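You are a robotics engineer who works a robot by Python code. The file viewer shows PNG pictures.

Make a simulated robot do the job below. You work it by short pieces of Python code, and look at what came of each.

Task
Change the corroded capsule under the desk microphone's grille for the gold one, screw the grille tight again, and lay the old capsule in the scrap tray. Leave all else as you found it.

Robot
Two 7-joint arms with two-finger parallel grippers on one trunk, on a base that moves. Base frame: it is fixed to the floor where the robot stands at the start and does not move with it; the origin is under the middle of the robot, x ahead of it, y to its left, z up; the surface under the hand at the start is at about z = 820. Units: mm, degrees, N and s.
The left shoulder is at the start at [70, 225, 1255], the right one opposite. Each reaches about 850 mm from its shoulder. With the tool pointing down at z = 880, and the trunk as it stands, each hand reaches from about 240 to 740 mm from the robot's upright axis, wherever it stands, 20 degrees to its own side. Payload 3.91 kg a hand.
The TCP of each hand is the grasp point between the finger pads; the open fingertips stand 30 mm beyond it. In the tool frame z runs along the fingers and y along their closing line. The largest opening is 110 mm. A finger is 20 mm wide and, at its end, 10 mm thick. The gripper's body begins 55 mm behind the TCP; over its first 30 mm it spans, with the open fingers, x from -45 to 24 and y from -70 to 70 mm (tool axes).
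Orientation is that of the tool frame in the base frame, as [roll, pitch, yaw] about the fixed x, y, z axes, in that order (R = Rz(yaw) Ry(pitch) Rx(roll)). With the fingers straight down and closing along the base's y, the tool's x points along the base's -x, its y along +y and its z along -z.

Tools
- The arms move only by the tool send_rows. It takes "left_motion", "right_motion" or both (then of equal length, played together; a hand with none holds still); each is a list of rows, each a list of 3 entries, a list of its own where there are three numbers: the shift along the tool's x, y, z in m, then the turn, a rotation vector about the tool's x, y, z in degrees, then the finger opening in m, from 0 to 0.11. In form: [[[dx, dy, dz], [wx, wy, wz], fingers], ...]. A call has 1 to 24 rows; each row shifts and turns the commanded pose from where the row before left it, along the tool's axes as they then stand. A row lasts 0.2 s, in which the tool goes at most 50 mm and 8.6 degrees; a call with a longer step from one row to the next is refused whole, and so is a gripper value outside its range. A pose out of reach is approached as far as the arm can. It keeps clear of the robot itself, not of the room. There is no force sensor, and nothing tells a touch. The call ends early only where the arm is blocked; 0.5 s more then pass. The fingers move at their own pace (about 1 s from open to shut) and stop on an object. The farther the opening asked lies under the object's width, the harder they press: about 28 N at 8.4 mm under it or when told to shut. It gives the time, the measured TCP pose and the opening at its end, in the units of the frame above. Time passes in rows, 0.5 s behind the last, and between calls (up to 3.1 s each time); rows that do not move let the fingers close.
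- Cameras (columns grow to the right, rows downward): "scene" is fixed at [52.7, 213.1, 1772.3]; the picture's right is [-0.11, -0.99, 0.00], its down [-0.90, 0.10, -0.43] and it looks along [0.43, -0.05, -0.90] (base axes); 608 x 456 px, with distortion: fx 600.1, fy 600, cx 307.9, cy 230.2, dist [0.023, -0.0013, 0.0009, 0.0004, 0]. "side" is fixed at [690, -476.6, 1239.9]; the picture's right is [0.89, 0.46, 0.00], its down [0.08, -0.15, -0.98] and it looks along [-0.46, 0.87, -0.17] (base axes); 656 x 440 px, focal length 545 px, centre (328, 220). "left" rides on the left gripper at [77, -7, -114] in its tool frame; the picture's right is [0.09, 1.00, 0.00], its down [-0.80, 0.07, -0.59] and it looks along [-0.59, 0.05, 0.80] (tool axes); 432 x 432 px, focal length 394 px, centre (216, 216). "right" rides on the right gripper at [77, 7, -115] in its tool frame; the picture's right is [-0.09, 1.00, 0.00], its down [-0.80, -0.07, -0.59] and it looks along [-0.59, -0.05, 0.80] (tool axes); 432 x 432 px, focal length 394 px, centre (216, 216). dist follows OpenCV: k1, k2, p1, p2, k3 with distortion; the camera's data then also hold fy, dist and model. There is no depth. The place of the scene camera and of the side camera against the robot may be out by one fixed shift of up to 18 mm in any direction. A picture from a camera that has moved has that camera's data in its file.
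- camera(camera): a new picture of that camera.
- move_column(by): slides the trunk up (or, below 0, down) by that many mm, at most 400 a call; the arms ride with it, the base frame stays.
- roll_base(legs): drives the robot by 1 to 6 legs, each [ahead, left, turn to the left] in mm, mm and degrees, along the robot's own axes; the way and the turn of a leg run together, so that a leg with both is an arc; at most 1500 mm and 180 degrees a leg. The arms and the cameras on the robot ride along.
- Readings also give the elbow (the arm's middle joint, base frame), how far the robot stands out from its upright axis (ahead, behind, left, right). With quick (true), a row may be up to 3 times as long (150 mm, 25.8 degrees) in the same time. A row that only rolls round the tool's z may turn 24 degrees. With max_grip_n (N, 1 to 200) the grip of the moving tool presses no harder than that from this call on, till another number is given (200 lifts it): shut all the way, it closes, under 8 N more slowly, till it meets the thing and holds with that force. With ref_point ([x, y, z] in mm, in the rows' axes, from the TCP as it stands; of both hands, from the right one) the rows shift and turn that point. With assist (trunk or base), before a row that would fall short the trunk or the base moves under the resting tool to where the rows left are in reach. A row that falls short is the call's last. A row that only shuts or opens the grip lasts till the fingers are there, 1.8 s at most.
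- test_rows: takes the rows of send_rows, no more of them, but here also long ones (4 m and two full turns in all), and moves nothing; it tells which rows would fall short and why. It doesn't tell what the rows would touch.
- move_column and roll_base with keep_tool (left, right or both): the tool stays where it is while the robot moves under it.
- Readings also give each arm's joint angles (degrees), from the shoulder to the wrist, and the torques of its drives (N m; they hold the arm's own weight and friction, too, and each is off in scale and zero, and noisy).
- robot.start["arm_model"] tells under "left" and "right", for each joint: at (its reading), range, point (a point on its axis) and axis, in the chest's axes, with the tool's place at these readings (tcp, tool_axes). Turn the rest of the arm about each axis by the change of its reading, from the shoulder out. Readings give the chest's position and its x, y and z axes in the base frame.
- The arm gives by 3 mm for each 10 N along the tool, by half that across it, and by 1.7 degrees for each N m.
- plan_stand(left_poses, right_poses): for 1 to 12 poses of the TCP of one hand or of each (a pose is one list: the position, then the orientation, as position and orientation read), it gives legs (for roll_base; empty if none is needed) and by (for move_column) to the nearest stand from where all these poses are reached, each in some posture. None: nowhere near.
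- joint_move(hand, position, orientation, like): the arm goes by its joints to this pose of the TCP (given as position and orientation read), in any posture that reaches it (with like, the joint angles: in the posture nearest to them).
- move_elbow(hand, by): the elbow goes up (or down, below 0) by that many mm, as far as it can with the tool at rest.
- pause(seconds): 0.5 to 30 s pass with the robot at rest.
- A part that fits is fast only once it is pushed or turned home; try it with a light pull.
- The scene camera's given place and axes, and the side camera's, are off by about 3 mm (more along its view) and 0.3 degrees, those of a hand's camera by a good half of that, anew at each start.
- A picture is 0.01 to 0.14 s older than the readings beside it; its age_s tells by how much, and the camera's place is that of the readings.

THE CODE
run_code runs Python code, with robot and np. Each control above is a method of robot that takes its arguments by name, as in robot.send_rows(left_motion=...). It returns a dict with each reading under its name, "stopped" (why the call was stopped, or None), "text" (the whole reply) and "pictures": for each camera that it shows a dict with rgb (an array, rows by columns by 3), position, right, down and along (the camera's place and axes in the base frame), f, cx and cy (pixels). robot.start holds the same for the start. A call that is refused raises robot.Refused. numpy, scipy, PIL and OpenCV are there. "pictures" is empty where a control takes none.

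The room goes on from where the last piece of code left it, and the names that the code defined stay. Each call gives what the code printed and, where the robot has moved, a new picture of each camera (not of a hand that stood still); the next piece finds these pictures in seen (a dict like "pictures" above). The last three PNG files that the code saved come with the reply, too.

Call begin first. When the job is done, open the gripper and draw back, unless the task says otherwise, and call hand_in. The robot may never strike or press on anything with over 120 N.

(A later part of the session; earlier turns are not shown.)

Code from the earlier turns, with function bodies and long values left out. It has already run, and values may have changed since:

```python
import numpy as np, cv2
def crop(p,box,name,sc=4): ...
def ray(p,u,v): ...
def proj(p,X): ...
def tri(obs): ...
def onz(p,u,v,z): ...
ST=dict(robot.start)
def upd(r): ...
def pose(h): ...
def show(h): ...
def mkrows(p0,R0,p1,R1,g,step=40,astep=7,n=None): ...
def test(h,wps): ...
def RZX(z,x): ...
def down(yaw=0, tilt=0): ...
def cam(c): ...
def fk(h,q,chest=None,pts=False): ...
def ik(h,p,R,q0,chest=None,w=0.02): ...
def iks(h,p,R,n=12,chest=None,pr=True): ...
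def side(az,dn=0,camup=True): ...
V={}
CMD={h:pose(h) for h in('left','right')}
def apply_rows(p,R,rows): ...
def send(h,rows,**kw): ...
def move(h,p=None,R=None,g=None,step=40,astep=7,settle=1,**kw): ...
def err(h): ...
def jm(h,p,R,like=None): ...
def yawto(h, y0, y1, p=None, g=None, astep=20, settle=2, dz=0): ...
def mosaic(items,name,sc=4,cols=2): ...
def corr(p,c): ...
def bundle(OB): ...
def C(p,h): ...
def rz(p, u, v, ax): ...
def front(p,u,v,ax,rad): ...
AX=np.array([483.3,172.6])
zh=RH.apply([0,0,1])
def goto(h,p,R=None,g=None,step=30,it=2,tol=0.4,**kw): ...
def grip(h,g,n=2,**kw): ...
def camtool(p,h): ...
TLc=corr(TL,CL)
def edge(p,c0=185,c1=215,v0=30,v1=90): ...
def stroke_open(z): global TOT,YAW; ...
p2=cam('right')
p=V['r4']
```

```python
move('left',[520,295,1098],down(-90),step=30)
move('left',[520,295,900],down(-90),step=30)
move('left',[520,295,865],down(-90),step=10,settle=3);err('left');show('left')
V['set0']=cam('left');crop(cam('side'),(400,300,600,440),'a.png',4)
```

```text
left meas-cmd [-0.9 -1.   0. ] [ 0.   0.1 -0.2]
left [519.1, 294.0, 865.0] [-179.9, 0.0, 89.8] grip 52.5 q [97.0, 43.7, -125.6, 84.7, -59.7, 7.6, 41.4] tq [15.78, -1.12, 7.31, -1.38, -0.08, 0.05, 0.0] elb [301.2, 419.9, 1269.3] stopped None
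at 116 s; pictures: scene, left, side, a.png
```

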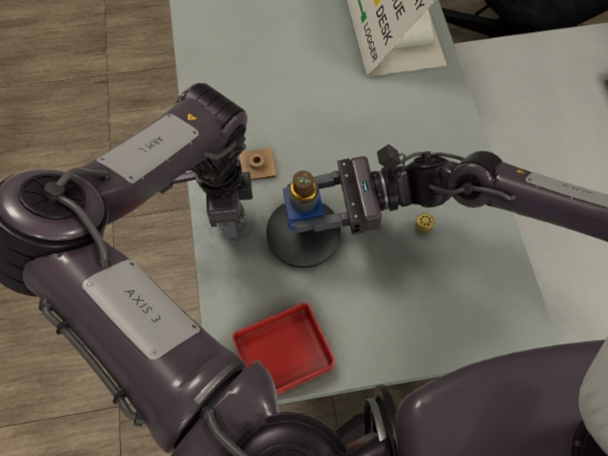

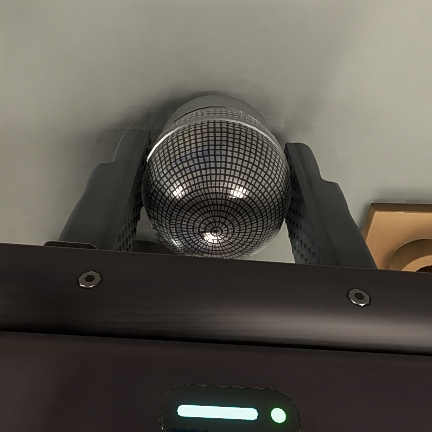

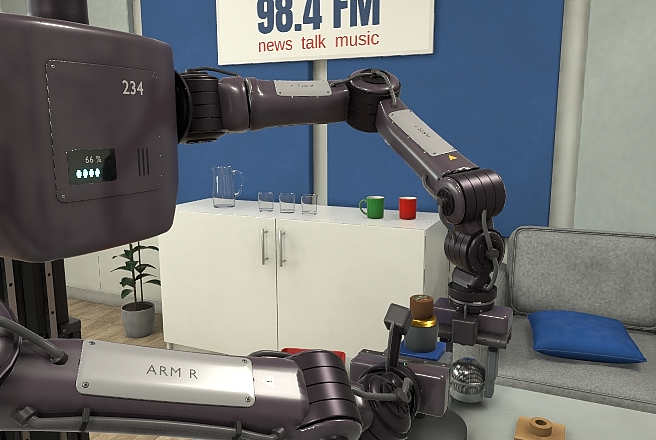

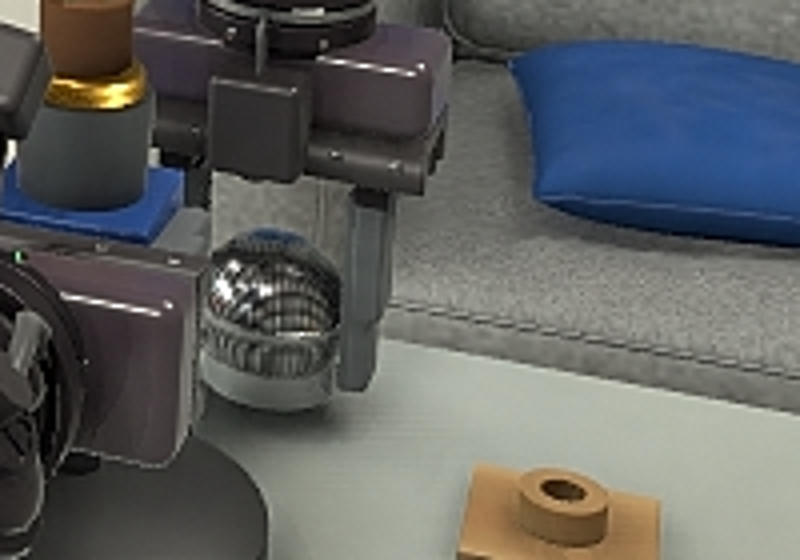

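```python
for z in(861,859.5,858,856.5):
    move('left',[520,295,z],step=2,settle=2);print(z,ST['left_position'],ST['left_joint torques'])
V['set1']=cam('left')
```

```text
861 [519.7, 295.9, 860.6] [15.44, -0.77, 7.33, -1.09, -0.03, -0.04, 0.0]
859.5 [520.0, 294.3, 859.7] [15.27, -0.65, 7.15, -1.01, -0.03, -0.09, 0.0]
858 [519.9, 295.2, 858.1] [15.3, -0.9, 7.36, -1.08, -0.03, -0.02, 0.01]
856.5 [519.8, 296.1, 856.7] [14.84, -0.25, 6.58, -1.23, -0.15, -0.17, 0.03]
at 119 s; pictures: scene, left, side
```

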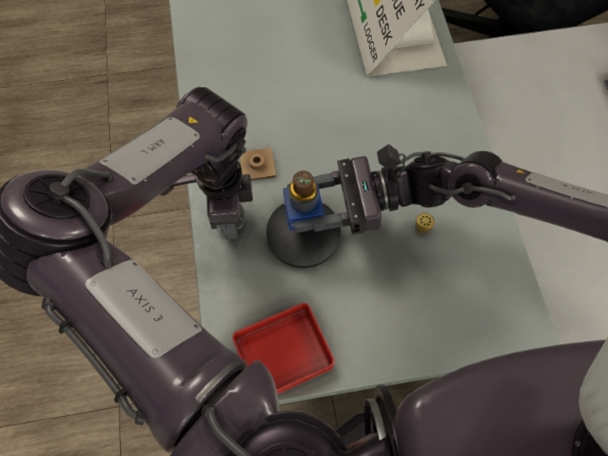

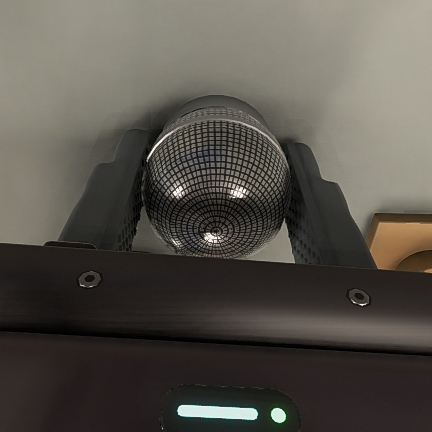

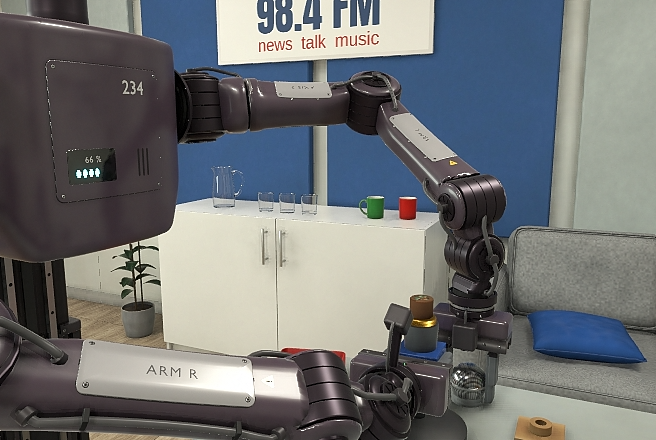

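```python
move('left',[520,295,856.8],settle=0)
grip('left',0.072,n=2);V['set2']=cam('left')
move('left',[520,295,930],step=15);V['set3']=cam('left')
move('left',[520,295,1070],step=35)
move('left',[483.3,172.8,1070],step=30,settle=3);err('left')
V['c1']=cam('left')
mosaic([(V['set1'],(120,70,320,270)),(V['set2'],(120,70,320,270))],'a.png',2)
crop(V['c1'],(140,20,300,180),'b.png',6)
```

```text
left [519.8, 296.1, 856.5] [-179.9, 0.1, 89.8] grip 71.8 q [95.8, 43.2, -125.6, 83.7, -58.8, 7.4, 41.0] tq [15.15, -1.29, 7.47, -1.08, -0.02, -0.03, -0.02] elb [300.3, 417.8, 1265.8] stopped None
left meas-cmd [-0.6  0.2  1.1] [ 0.   0.1 -0.2]
at 125 s; pictures: scene, left, side, a.png, b.png
```

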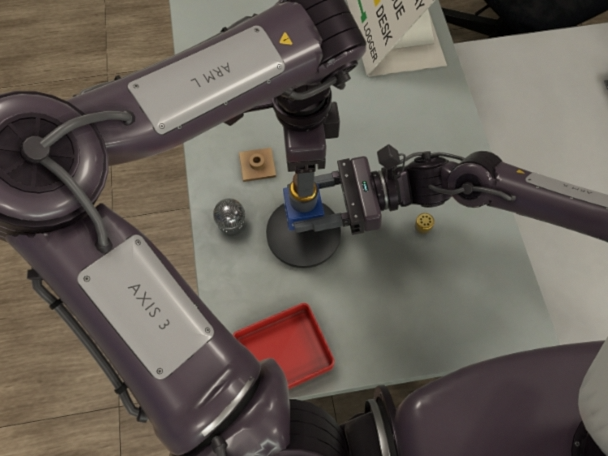

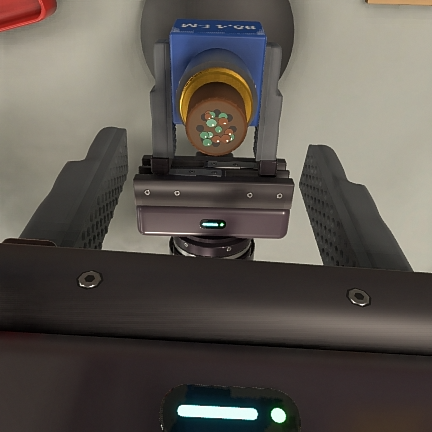

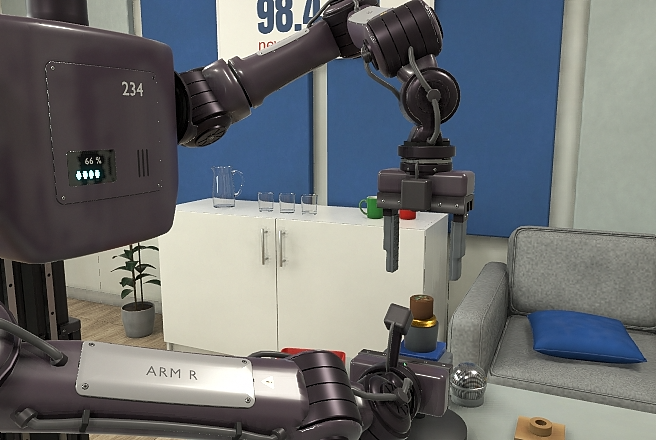

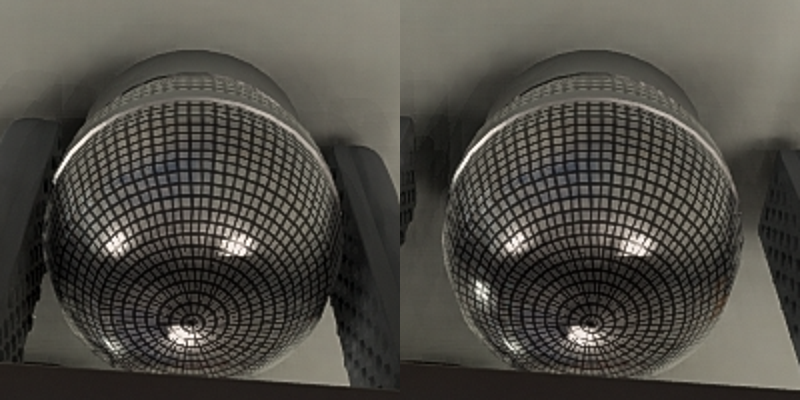

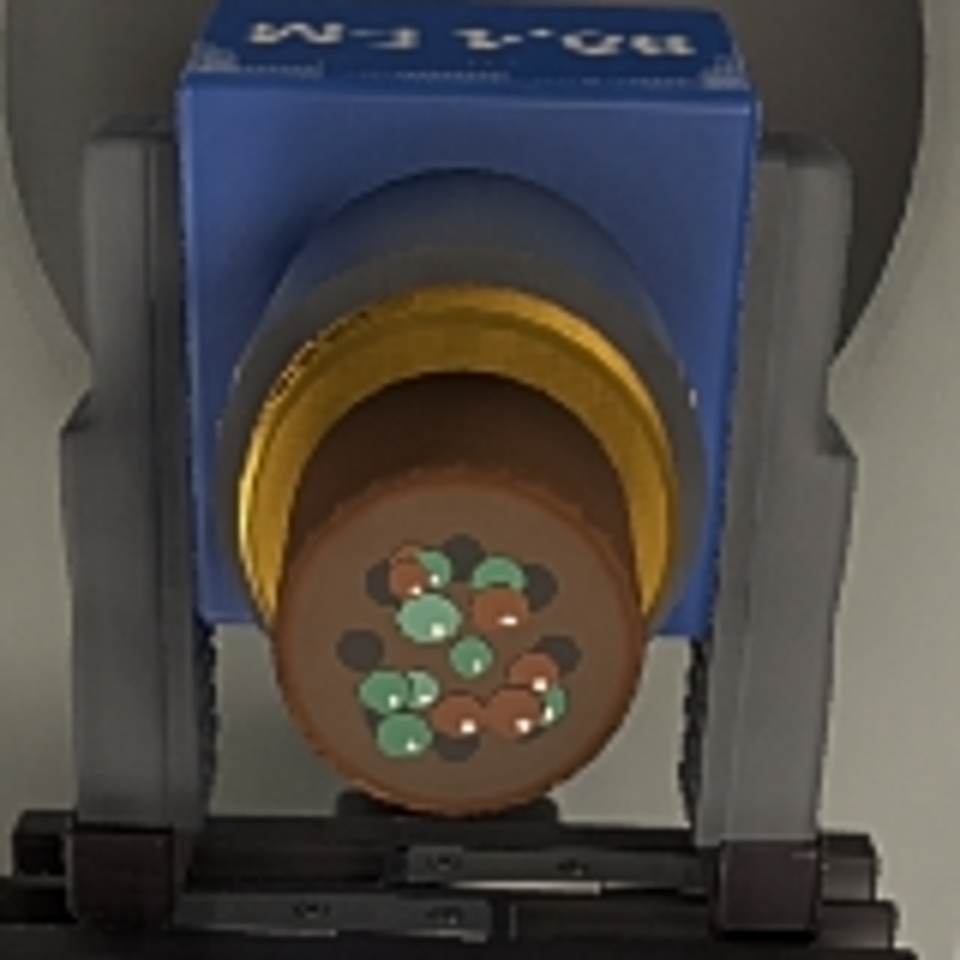

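```python
p=C(V['c1'],'left');print('top',rz(p,216.5,128.7,AX),'rad',rz(p,140+275/6,20+645/6,AX))
p=C(V['open_r'],'right');print('ring',front(p,70+340/3,(492-420)/3,AX,18),'body top',front(p,70+340/3,(617-420)/3,AX,22),'caps bottom',front(p,70+340/3,(472-420)/3,AX,14.5))
move('left',[483.3,172.8,1019],g=0.048,step=12,settle=3);err('left');show('left')
V['c2']=cam('left');V['c2r']=cam('right')
crop(V['c2'],(130,70,310,250),'a.png',5);crop(V['c2r'],(70,0,330,140),'b.png',3)
print(proj(TLc,[[0,0,10]]))
```

```text
top (0.8, 1010.6) rad (13.4, 1015.0)
ring 984.9 body top 976.6 caps bottom 985.4
left meas-cmd [-0.1 -0.6 -0.2] [-0.1  0.1 -0.2]
left [483.2, 172.2, 1018.8] [-179.9, 0.1, 89.8] grip 47.9 q [119.9, 34.7, -124.1, 104.1, -68.5, 19.6, 65.7] tq [14.28, -1.93, 7.82, -2.69, -0.07, 0.0, 0.01] elb [300.5, 382.1, 1371.2] stopped None
[[217.51493096 181.2394935 ]]
at 127 s; pictures: scene, left, side, a.png, b.png
```

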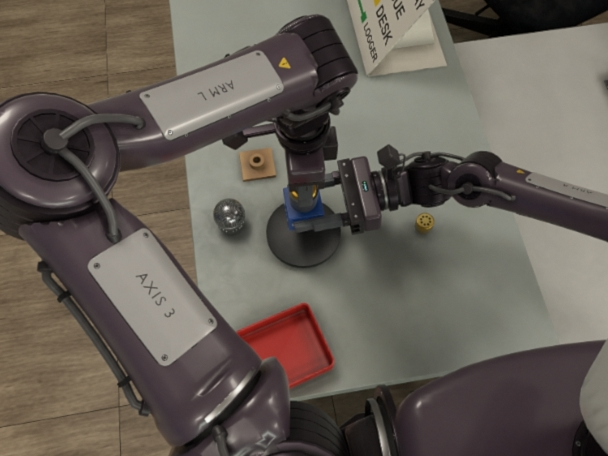

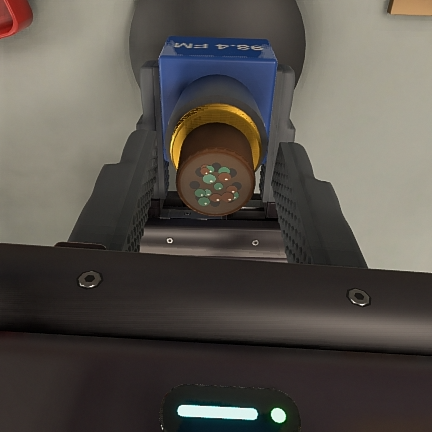

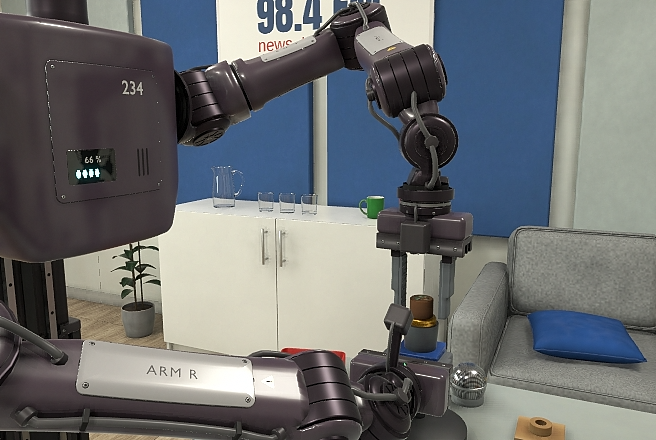

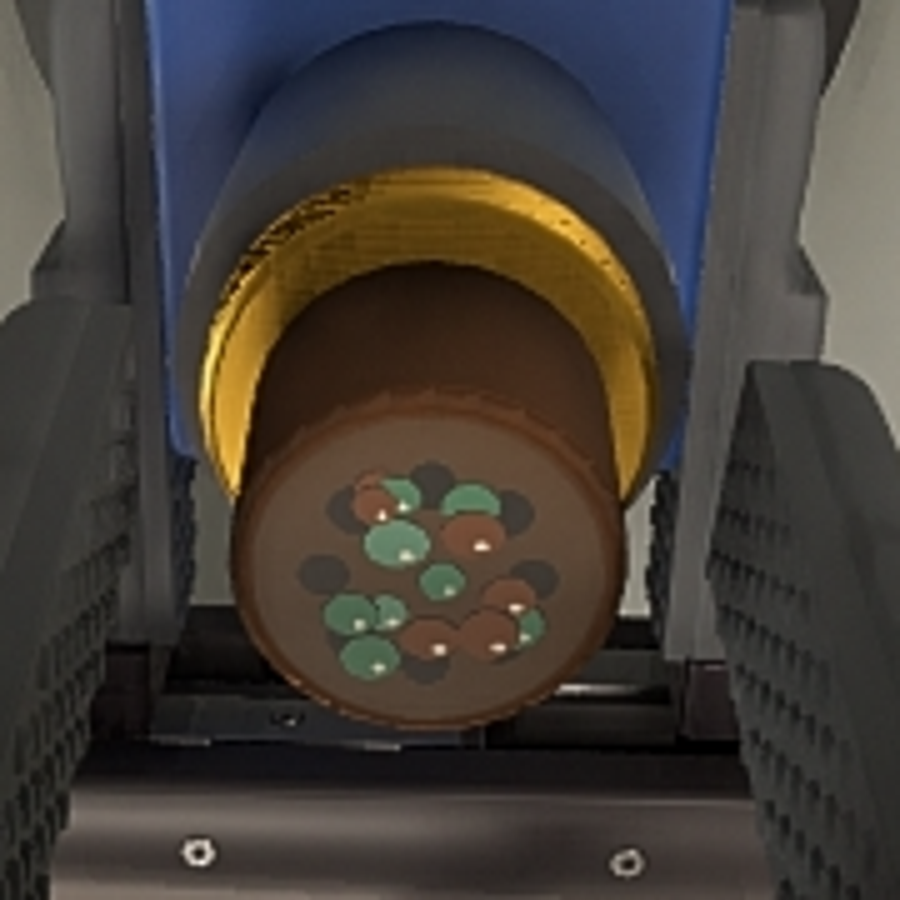

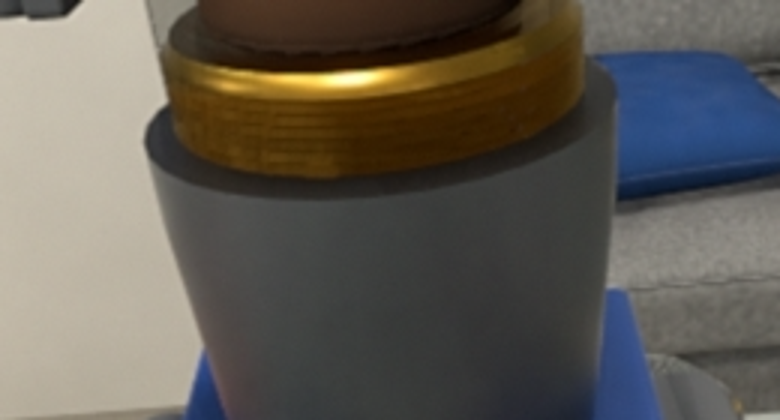

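```python
grip('left',0.034,n=0);grip('left',0.015);V['c3']=cam('left');V['c3r']=cam('right');SEAT=pose('left');SEATC=CMD['left'][0].copy()
ims=[(V['c3r'],(70,0,330,70))]
for i in range(3):
    move('left',CMD['left'][0]+[0,0,1.5],settle=2);print(ST['left_position'],ST['left_joint torques'],ST['right_joint torques']);ims.append((cam('right'),(70,0,330,70)))
mosaic(ims,'a.png',3,1)
```

```text
left [483.4, 172.0, 1019.0] [-179.8, 0.1, 89.8] grip 33.5 q [119.9, 34.6, -124.1, 104.0, -68.5, 19.7, 65.6] tq [14.04, -1.41, 7.47, -2.65, -0.03, 0.0, 0.04] elb [300.5, 382.1, 1371.2] stopped None
left [482.4, 173.0, 1018.6] [-179.8, 0.1, 89.8] grip 28.7 q [119.9, 34.7, -124.0, 104.2, -68.6, 19.7, 65.7] tq [14.27, -1.19, 7.33, -2.6, -0.04, -0.03, 0.03] elb [300.5, 383.6, 1371.1] stopped None
[483.1, 173.3, 1020.4] [13.69, -1.69, 8.01, -3.2, -0.1, 0.05, 0.02] [16.8, -1.32, 6.18, 5.59, 1.22, 0.87, -0.17]
[483.0, 172.6, 1021.2] [14.29, -1.52, 7.68, -2.68, -0.06, -0.04, 0.01] [16.97, -1.07, 6.13, 5.59, 1.12, 0.71, -0.16]
[483.7, 173.4, 1022.8] [14.65, -1.91, 7.6, -3.05, -0.09, -0.06, 0.06] [16.57, -0.81, 6.23, 5.9, 1.22, 0.77, -0.15]
at 131 s; pictures: scene, left, side, a.png
```

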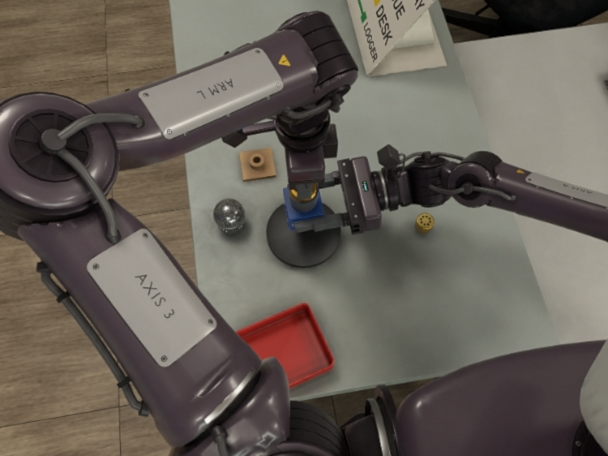

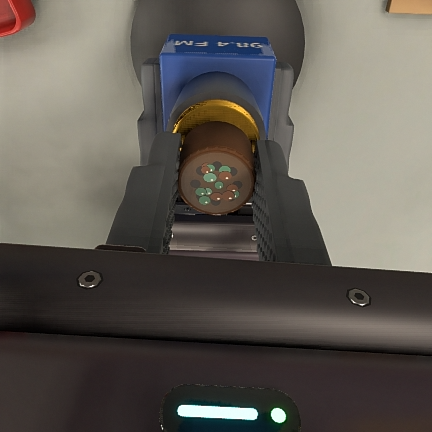

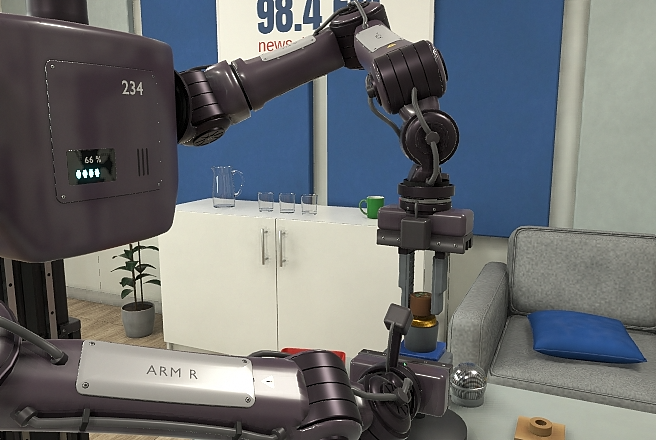

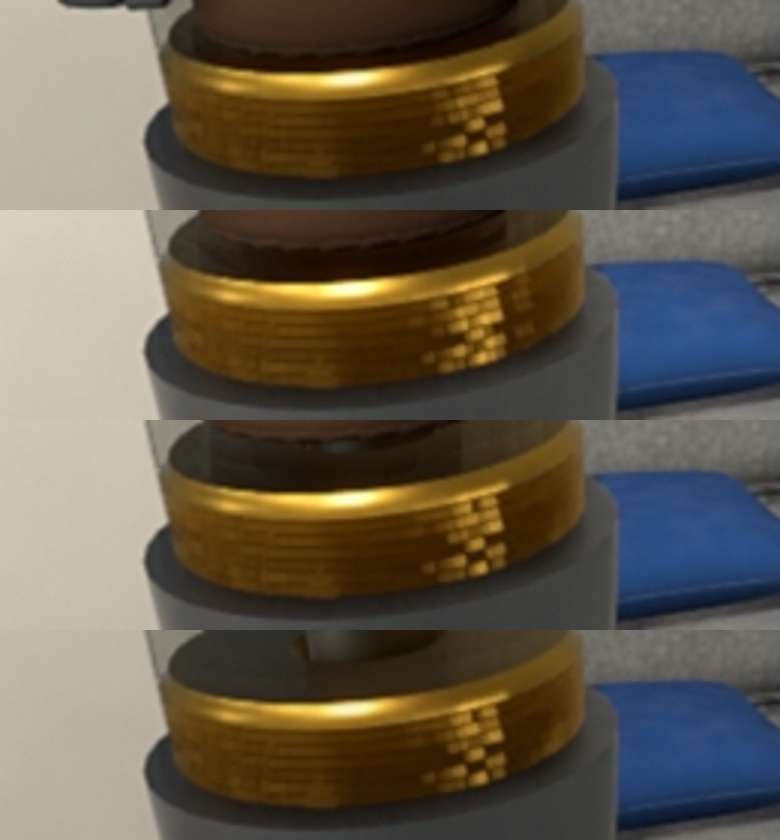

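```python
REF={}
for dz in (8,12,20):
    move('left',SEATC+[0,0,dz],step=3,settle=2);REF[dz]=(cam('left'),cam('right'),pose('left'));print(ST['left_position'])
move('left',SEATC+[0,0,70],step=15,settle=2);REF[70]=(cam('left'),cam('right'),pose('left'))
mosaic([(REF[k][1],(70,0,330,70)) for k in(8,12,20,70)],'a.png',3,1)
crop(cam('side'),(385,230,460,345),'b.png',8)
crop(REF[70][0],(140,40,300,220),'c.png',5)
```

```text
[484.3, 173.9, 1027.3]
[484.3, 172.1, 1031.8]
[484.6, 171.8, 1038.8]
at 135 s; pictures: scene, left, side, a.png, b.png, c.png
```

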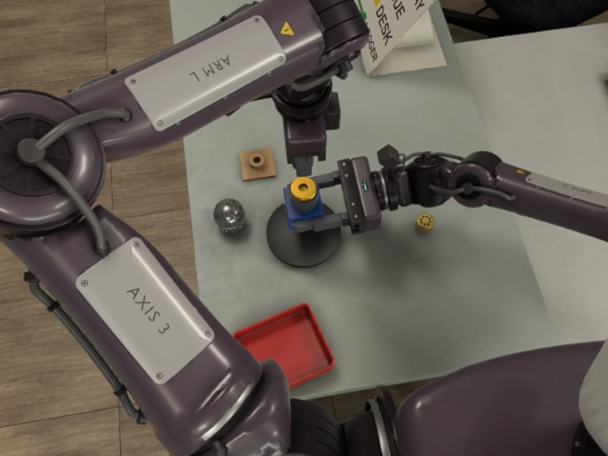

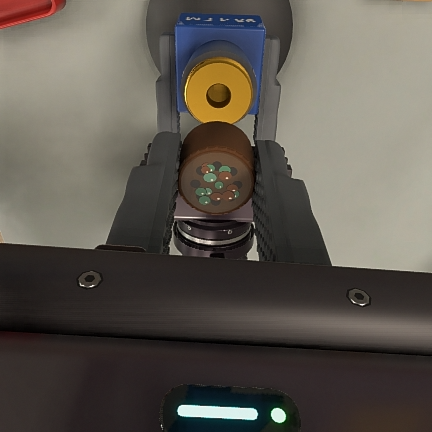

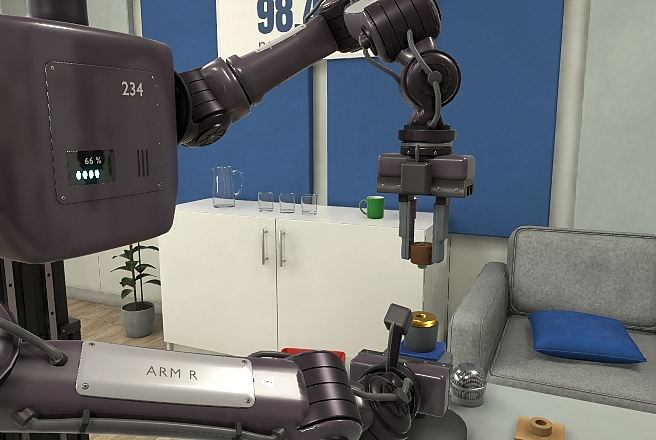

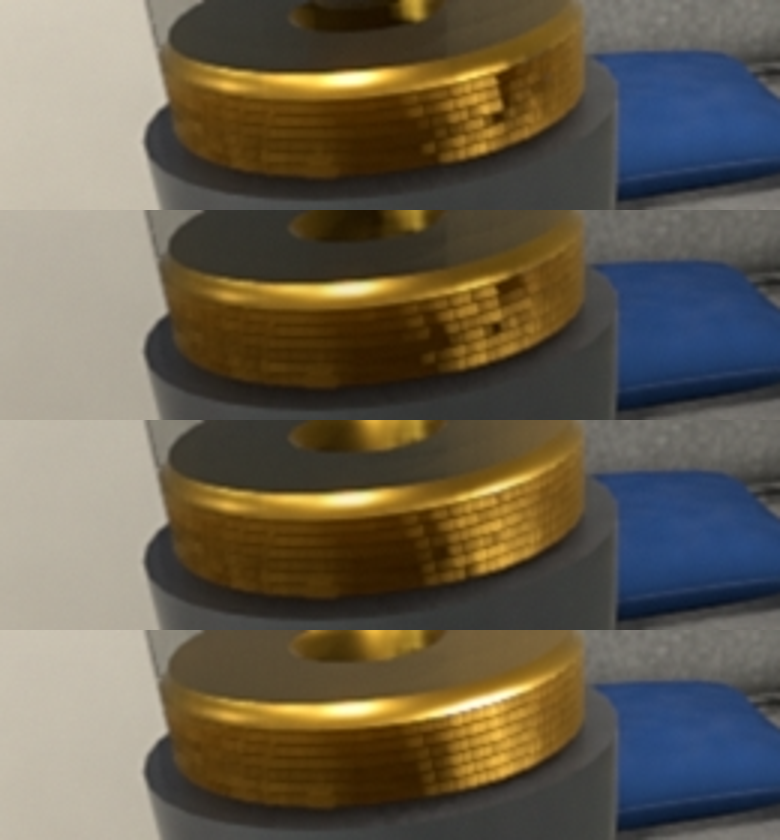

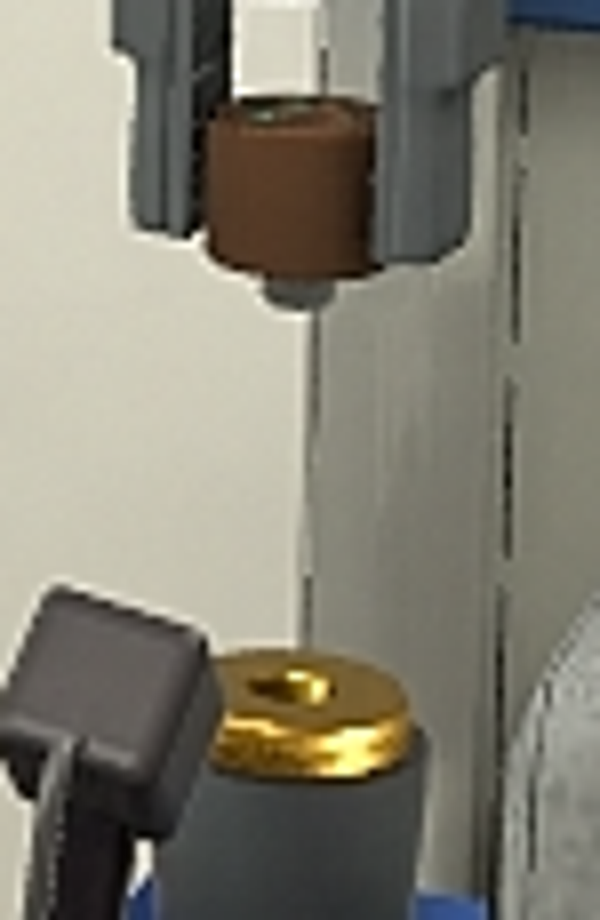

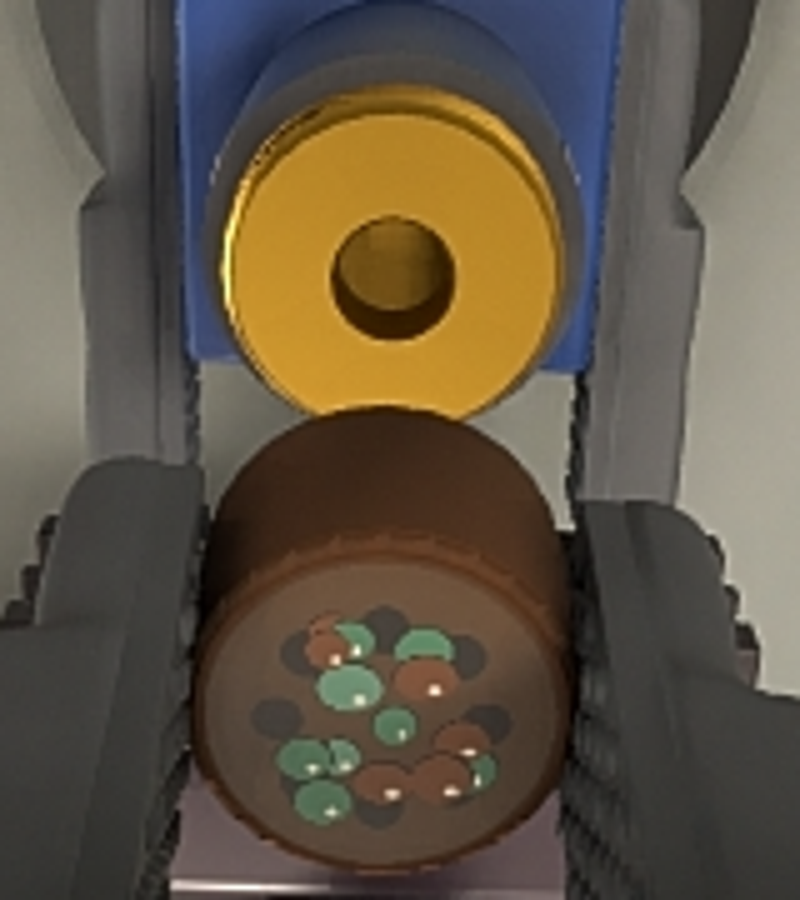

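```python
test('left',[([300,219,1089],down(-72)),([295,219,865],down(-72))])
```

```text
4 left hand would fall short: row 2, 3 (row 2: joint 4, 5 at its end (1 is at the shoulder); short by 5.0 mm and 0.0 degrees; another posture of the arm reaches the last pose; with assist the robot looks for a place from which the rows are in reach)
at 135 s; pictures: scene, side
```

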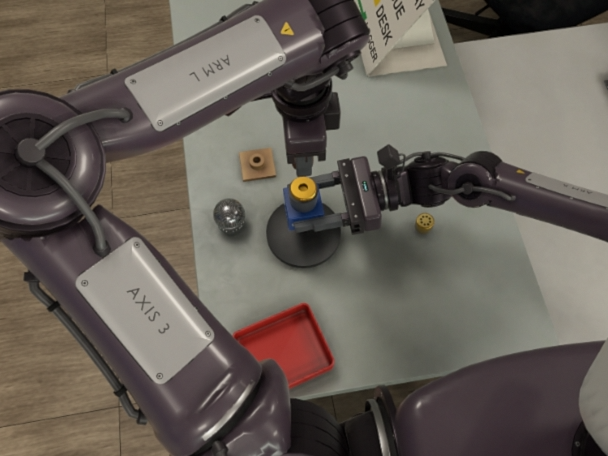

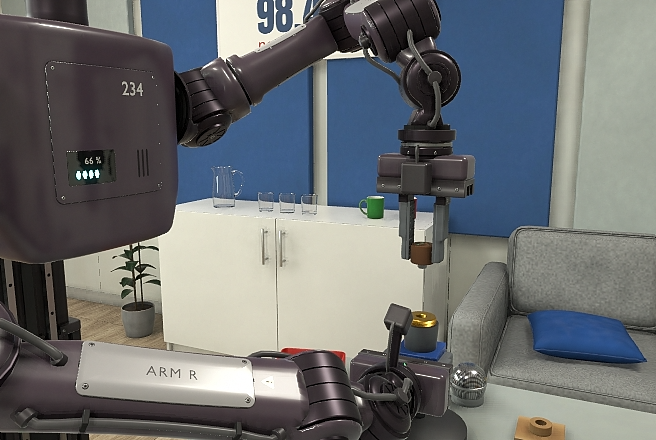

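```python
wps=[([370,205,1050],down(-80)),([310,219,960],down(-72)),([297,219,865],down(-72))]
r=test('left',wps)
if 'every row' in r['text']:
    for p_,R in wps[:2]: move('left',p_,R,step=30,settle=2)
    show('left');err('left');V['t1']=cam('left')
```

```text
3 every row is in reach
left [309.8, 219.1, 962.2] [-179.7, 0.1, 107.9] grip 28.7 q [119.6, 58.7, -129.7, 140.1, -69.7, -0.7, 94.0] tq [8.58, -3.32, 5.98, -0.2, -0.04, 0.09, -0.01] elb [223.4, 473.3, 1327.8] stopped None
left meas-cmd [-0.2  0.1  2.2] [-0.19  0.25 -0.1 ]
at 138 s; pictures: scene, left, side
```

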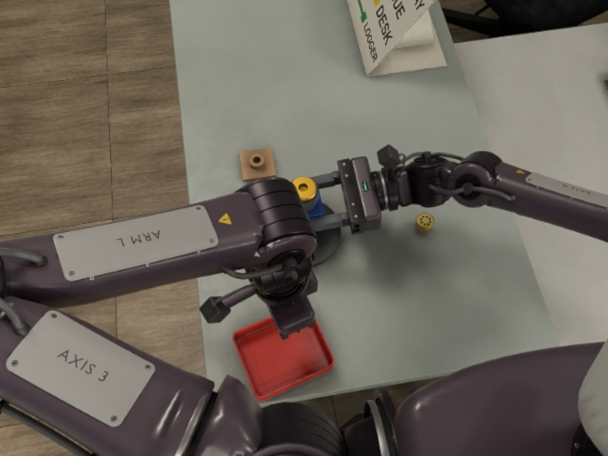

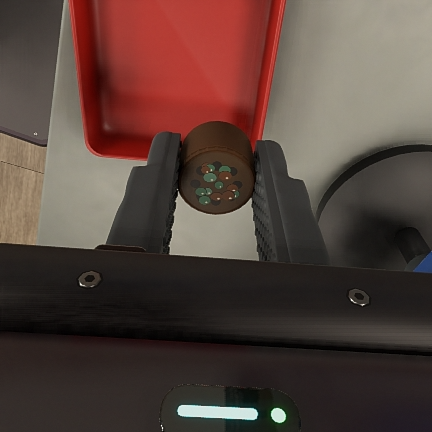

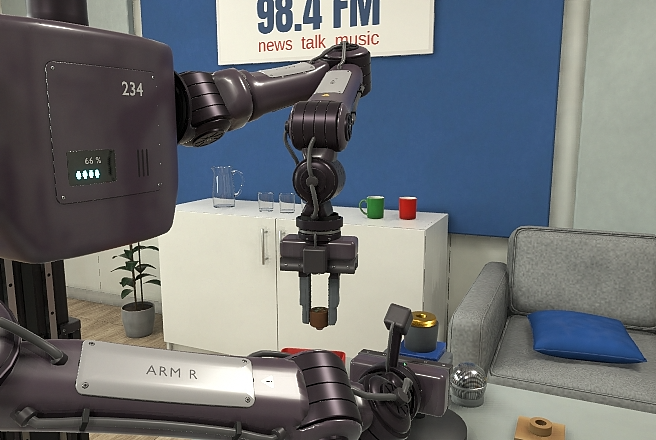

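```python
p=C(V['t1'],'left')
print([onz(p,u,v,848) for u,v in[(87,152),(72,5),(283,5),(263,120)]])
print([onz(p,u,v,823) for u,v in[(103,133),(92,5),(265,5)]])
move('left',[292,218,900],step=20)
move('left',[292,218,870],step=10,settle=2);err('left');show('left');V['t2']=cam('left')
```

```text
[array([247.8, 148.4, 848. ]), array([222.9, 229. , 848. ]), array([322.4, 271.5, 848. ]), array([341.4, 212.1, 848. ])]
[array([251.4, 151.6, 823. ]), array([227.2, 226.8, 823. ]), array([317.8, 265.5, 823. ])]
left meas-cmd [-1.3  0.2  0.7] [-0.19  0.25 -0.1 ]
left [290.7, 218.2, 870.7] [-179.7, 0.1, 107.9] grip 28.7 q [93.6, 59.7, -124.0, 133.3, -65.2, -19.2, 86.8] tq [9.36, -0.69, 5.99, 2.65, -0.13, 0.09, 0.03] elb [236.6, 475.7, 1252.6] stopped None
at 141 s; pictures: scene, left, side
```

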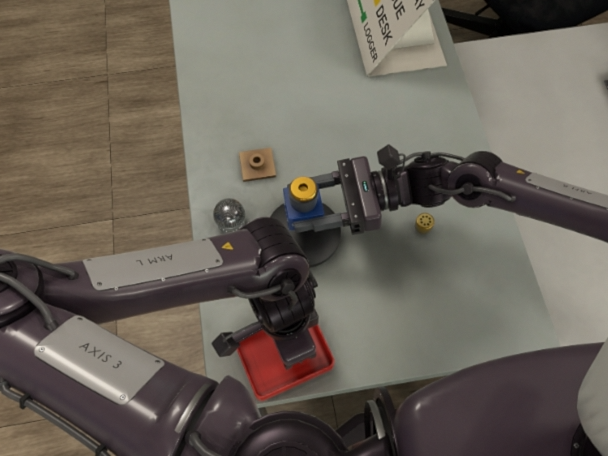

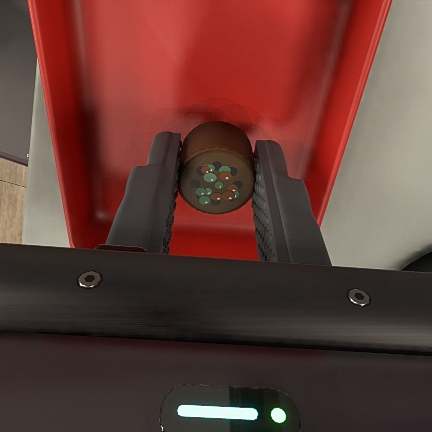

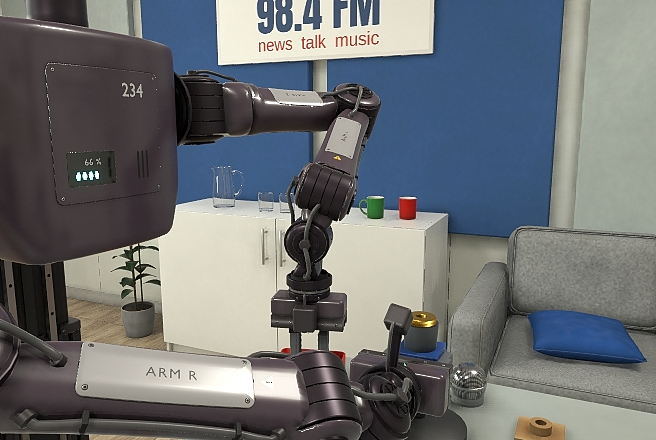

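```python
t0=np.array(ST['left_joint torques'])
for z in(866,864.5,863,861.5,860):
    move('left',[292,218,z],step=2,settle=2);t=np.array(ST['left_joint torques']);print(z,ST['left_position'],t)
    if z==866:t0=t
    elif (t0[0]-t[0])+(t0[2]-t[2])>1.2:break
```

```text
866 [292.8, 217.5, 866.7] [ 9.12 -0.08  5.8   2.72 -0.06 -0.01  0.01]
864.5 [291.4, 220.0, 864.2] [ 8.55 -0.96  5.54  2.78 -0.06 -0.05  0.06]
863 [291.6, 218.2, 863.9] [ 8.31 -1.01  5.43  2.05 -0.06 -0.09  0.05]
861.5 [291.6, 218.1, 863.9] [ 7.88 -0.64  4.66  2.31  0.12  0.02  0.04]
at 144 s; pictures: scene, left, side
```

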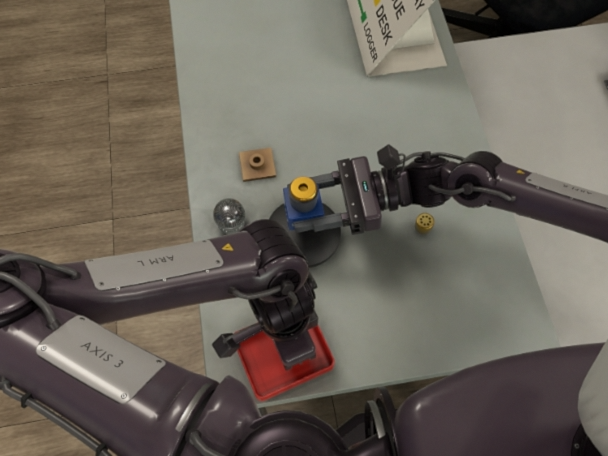

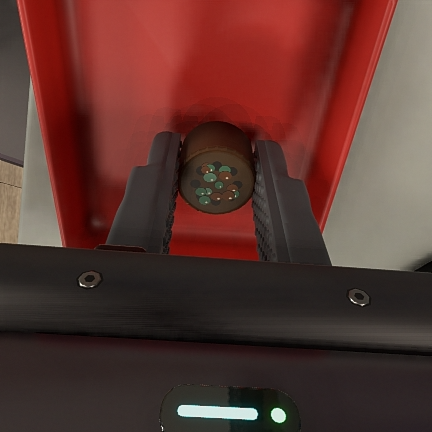

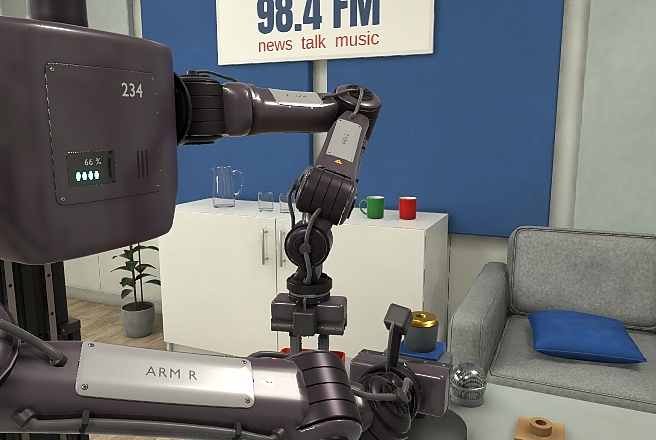

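```python
move('left',[292,218,863.3],settle=1)
grip('left',0.046,n=2)
move('left',[295,218,915],step=12);V['t3']=cam('left')
move('left',[310,219,960],step=30);move('left',[370,205,1060],down(-80),step=30)
RHC=(CMD['right'][0].copy(),CMD['right'][1])
grip('right',0.09,n=2)
move('right',CMD['right'][0]-90*zh+[0,0,8],step=20)
move('right',[488,20,1000],step=25)
move('right',[440,-230,1030],side(80,5),step=35,settle=2);show('right')
crop(V['t3'],(60,0,380,260),'a.png',2)
```

```text
left [291.4, 218.2, 863.3] [-179.6, 0.1, 107.9] grip 45.6 q [92.6, 59.4, -124.3, 132.5, -64.2, -19.9, 85.9] tq [9.0, -0.38, 5.31, 2.36, -0.04, 0.0, 0.01] elb [235.1, 474.9, 1248.6] stopped None
right [483.9, 162.5, 928.5] [-179.9, -83.8, 93.3] grip 90.0 q [50.7, 18.5, -80.9, 72.0, -18.8, 34.3, -137.9] tq [17.24, -0.96, 6.38, 5.6, 1.19, 0.71, 0.0] elb [295.7, -302.4, 1069.7] stopped None
right [440.7, -230.8, 1028.8] [179.7, -85.4, 80.0] grip 90.0 q [35.3, 84.1, -65.5, 104.8, -2.3, 58.5, -122.4] tq [10.5, 9.79, 7.04, 2.81, 1.22, 0.41, 0.02] elb [106.1, -522.9, 1219.4] stopped None
at 157 s; pictures: scene, right, left, side, a.png
```

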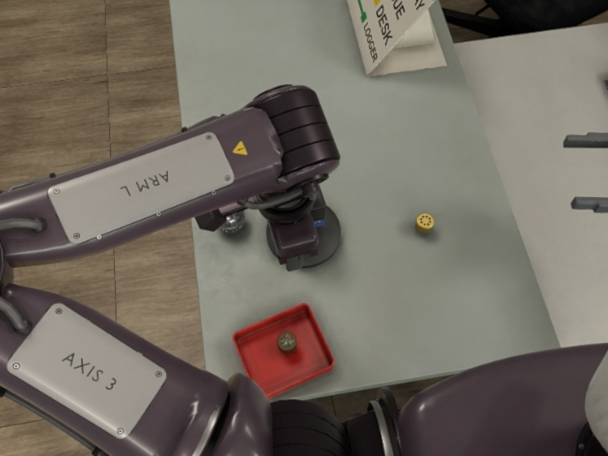

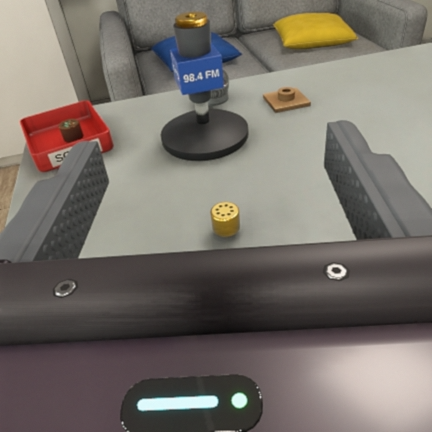

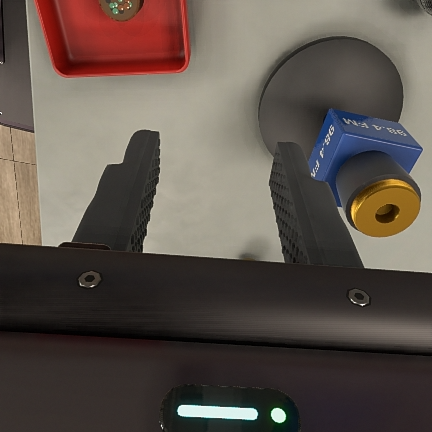

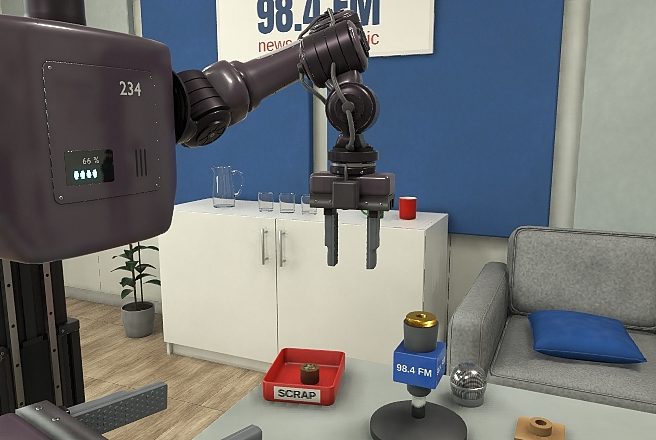

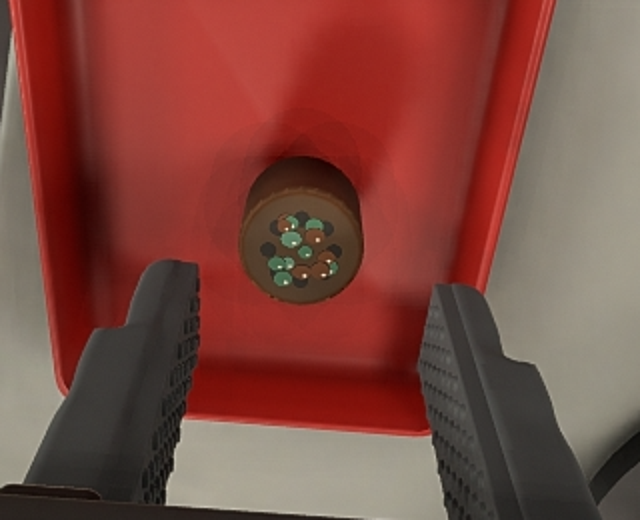

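```python
wps=[([440,30,1060],down(-90)),([471.8,-33,980],down(-90)),([471.8,-33,860],down(-90))]
r=test('left',wps)
if 'every row' in r['text']:
    for p_,R in wps[:2]: move('left',p_,R,g=0.06,step=35,settle=0)
    move('left',[471.8,-33,905],step=20,settle=3)
    show('left');err('left');V['k1']=cam('left');crop(V['k1'],(150,60,290,200),'a.png',6)
    print(proj(C(V['k1'],'left'),[[471.8,-33,852]]))
```

```text
4 every row is in reach
left [471.4, -33.1, 905.7] [-179.9, -0.1, 89.8] grip 59.6 q [102.5, -1.0, -123.3, 83.2, -57.8, 16.1, 85.0] tq [15.46, 1.35, 6.8, -2.52, -0.04, 0.01, 0.0] elb [364.7, 201.5, 1307.1] stopped None
left meas-cmd [-0.4 -0.1  0.7] [ 0.1  0.1 -0.2]
[[217.60314155 132.26828403]]
at 162 s; pictures: scene, left, side, a.png
```

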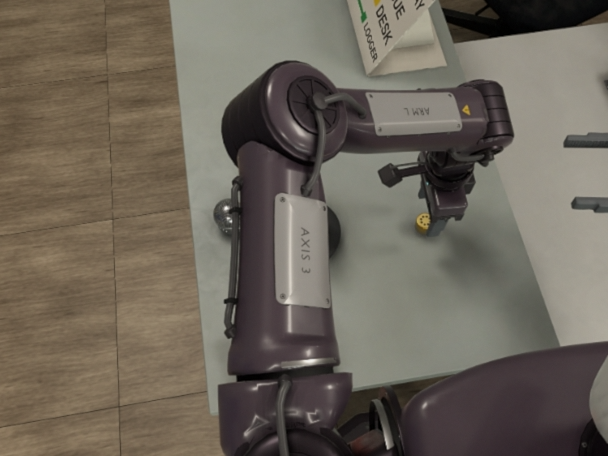

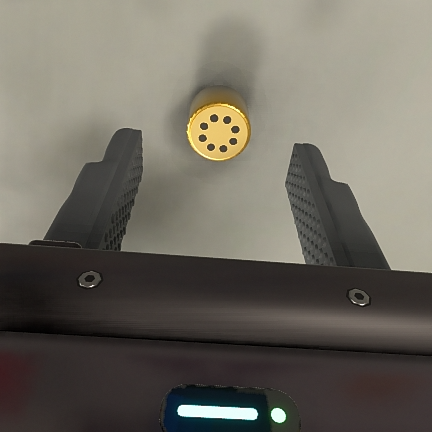

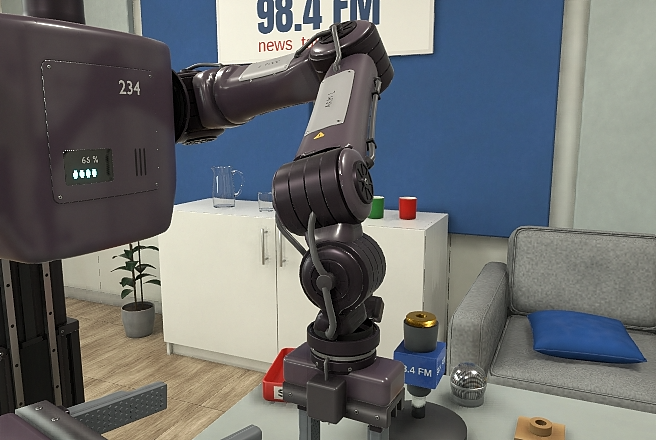

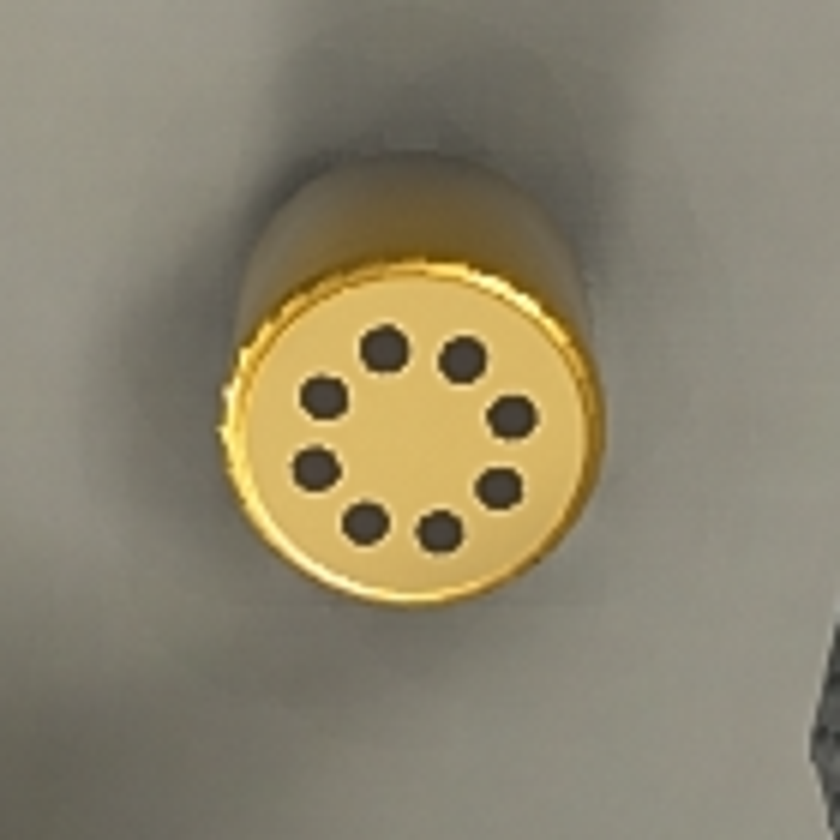

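```python
def goldc(p,box=(170,130,265,235)):
    im=np.asarray(p['rgb']).astype(float)[box[1]:box[3],box[0]:box[2]]
    g=im[...,0];m=(g<130).astype('uint8')
    n,lab,st,ce=cv2.connectedComponentsWithStats(m)
    c=[ce[i]+0.5+box[:2] for i in range(1,n) if 25<st[i,4]<130 and st[i,2]<14 and st[i,3]<14]
    return np.mean(c,0),len(c)
print(goldc(V['k1'],(180,100,260,170)))
move('left',[472.5,-33.7,880],step=10,settle=0)
move('left',[472.5,-33.7,860.5],step=6,settle=3);err('left')
V['k2']=cam('left');print(goldc(V['k2']))
mosaic([(REF[70][0],(160,110,275,225)),(V['k2'],(160,110,275,225))],'a.png',5)
```

```text
(array([218.86728002, 133.76145681]), 8)
left meas-cmd [-0.8  0.3  0.3] [ 0.   0.2 -0. ]
(array([217.65195366, 185.01595087]), 8)
at 165 s; pictures: scene, left, side, a.png
```

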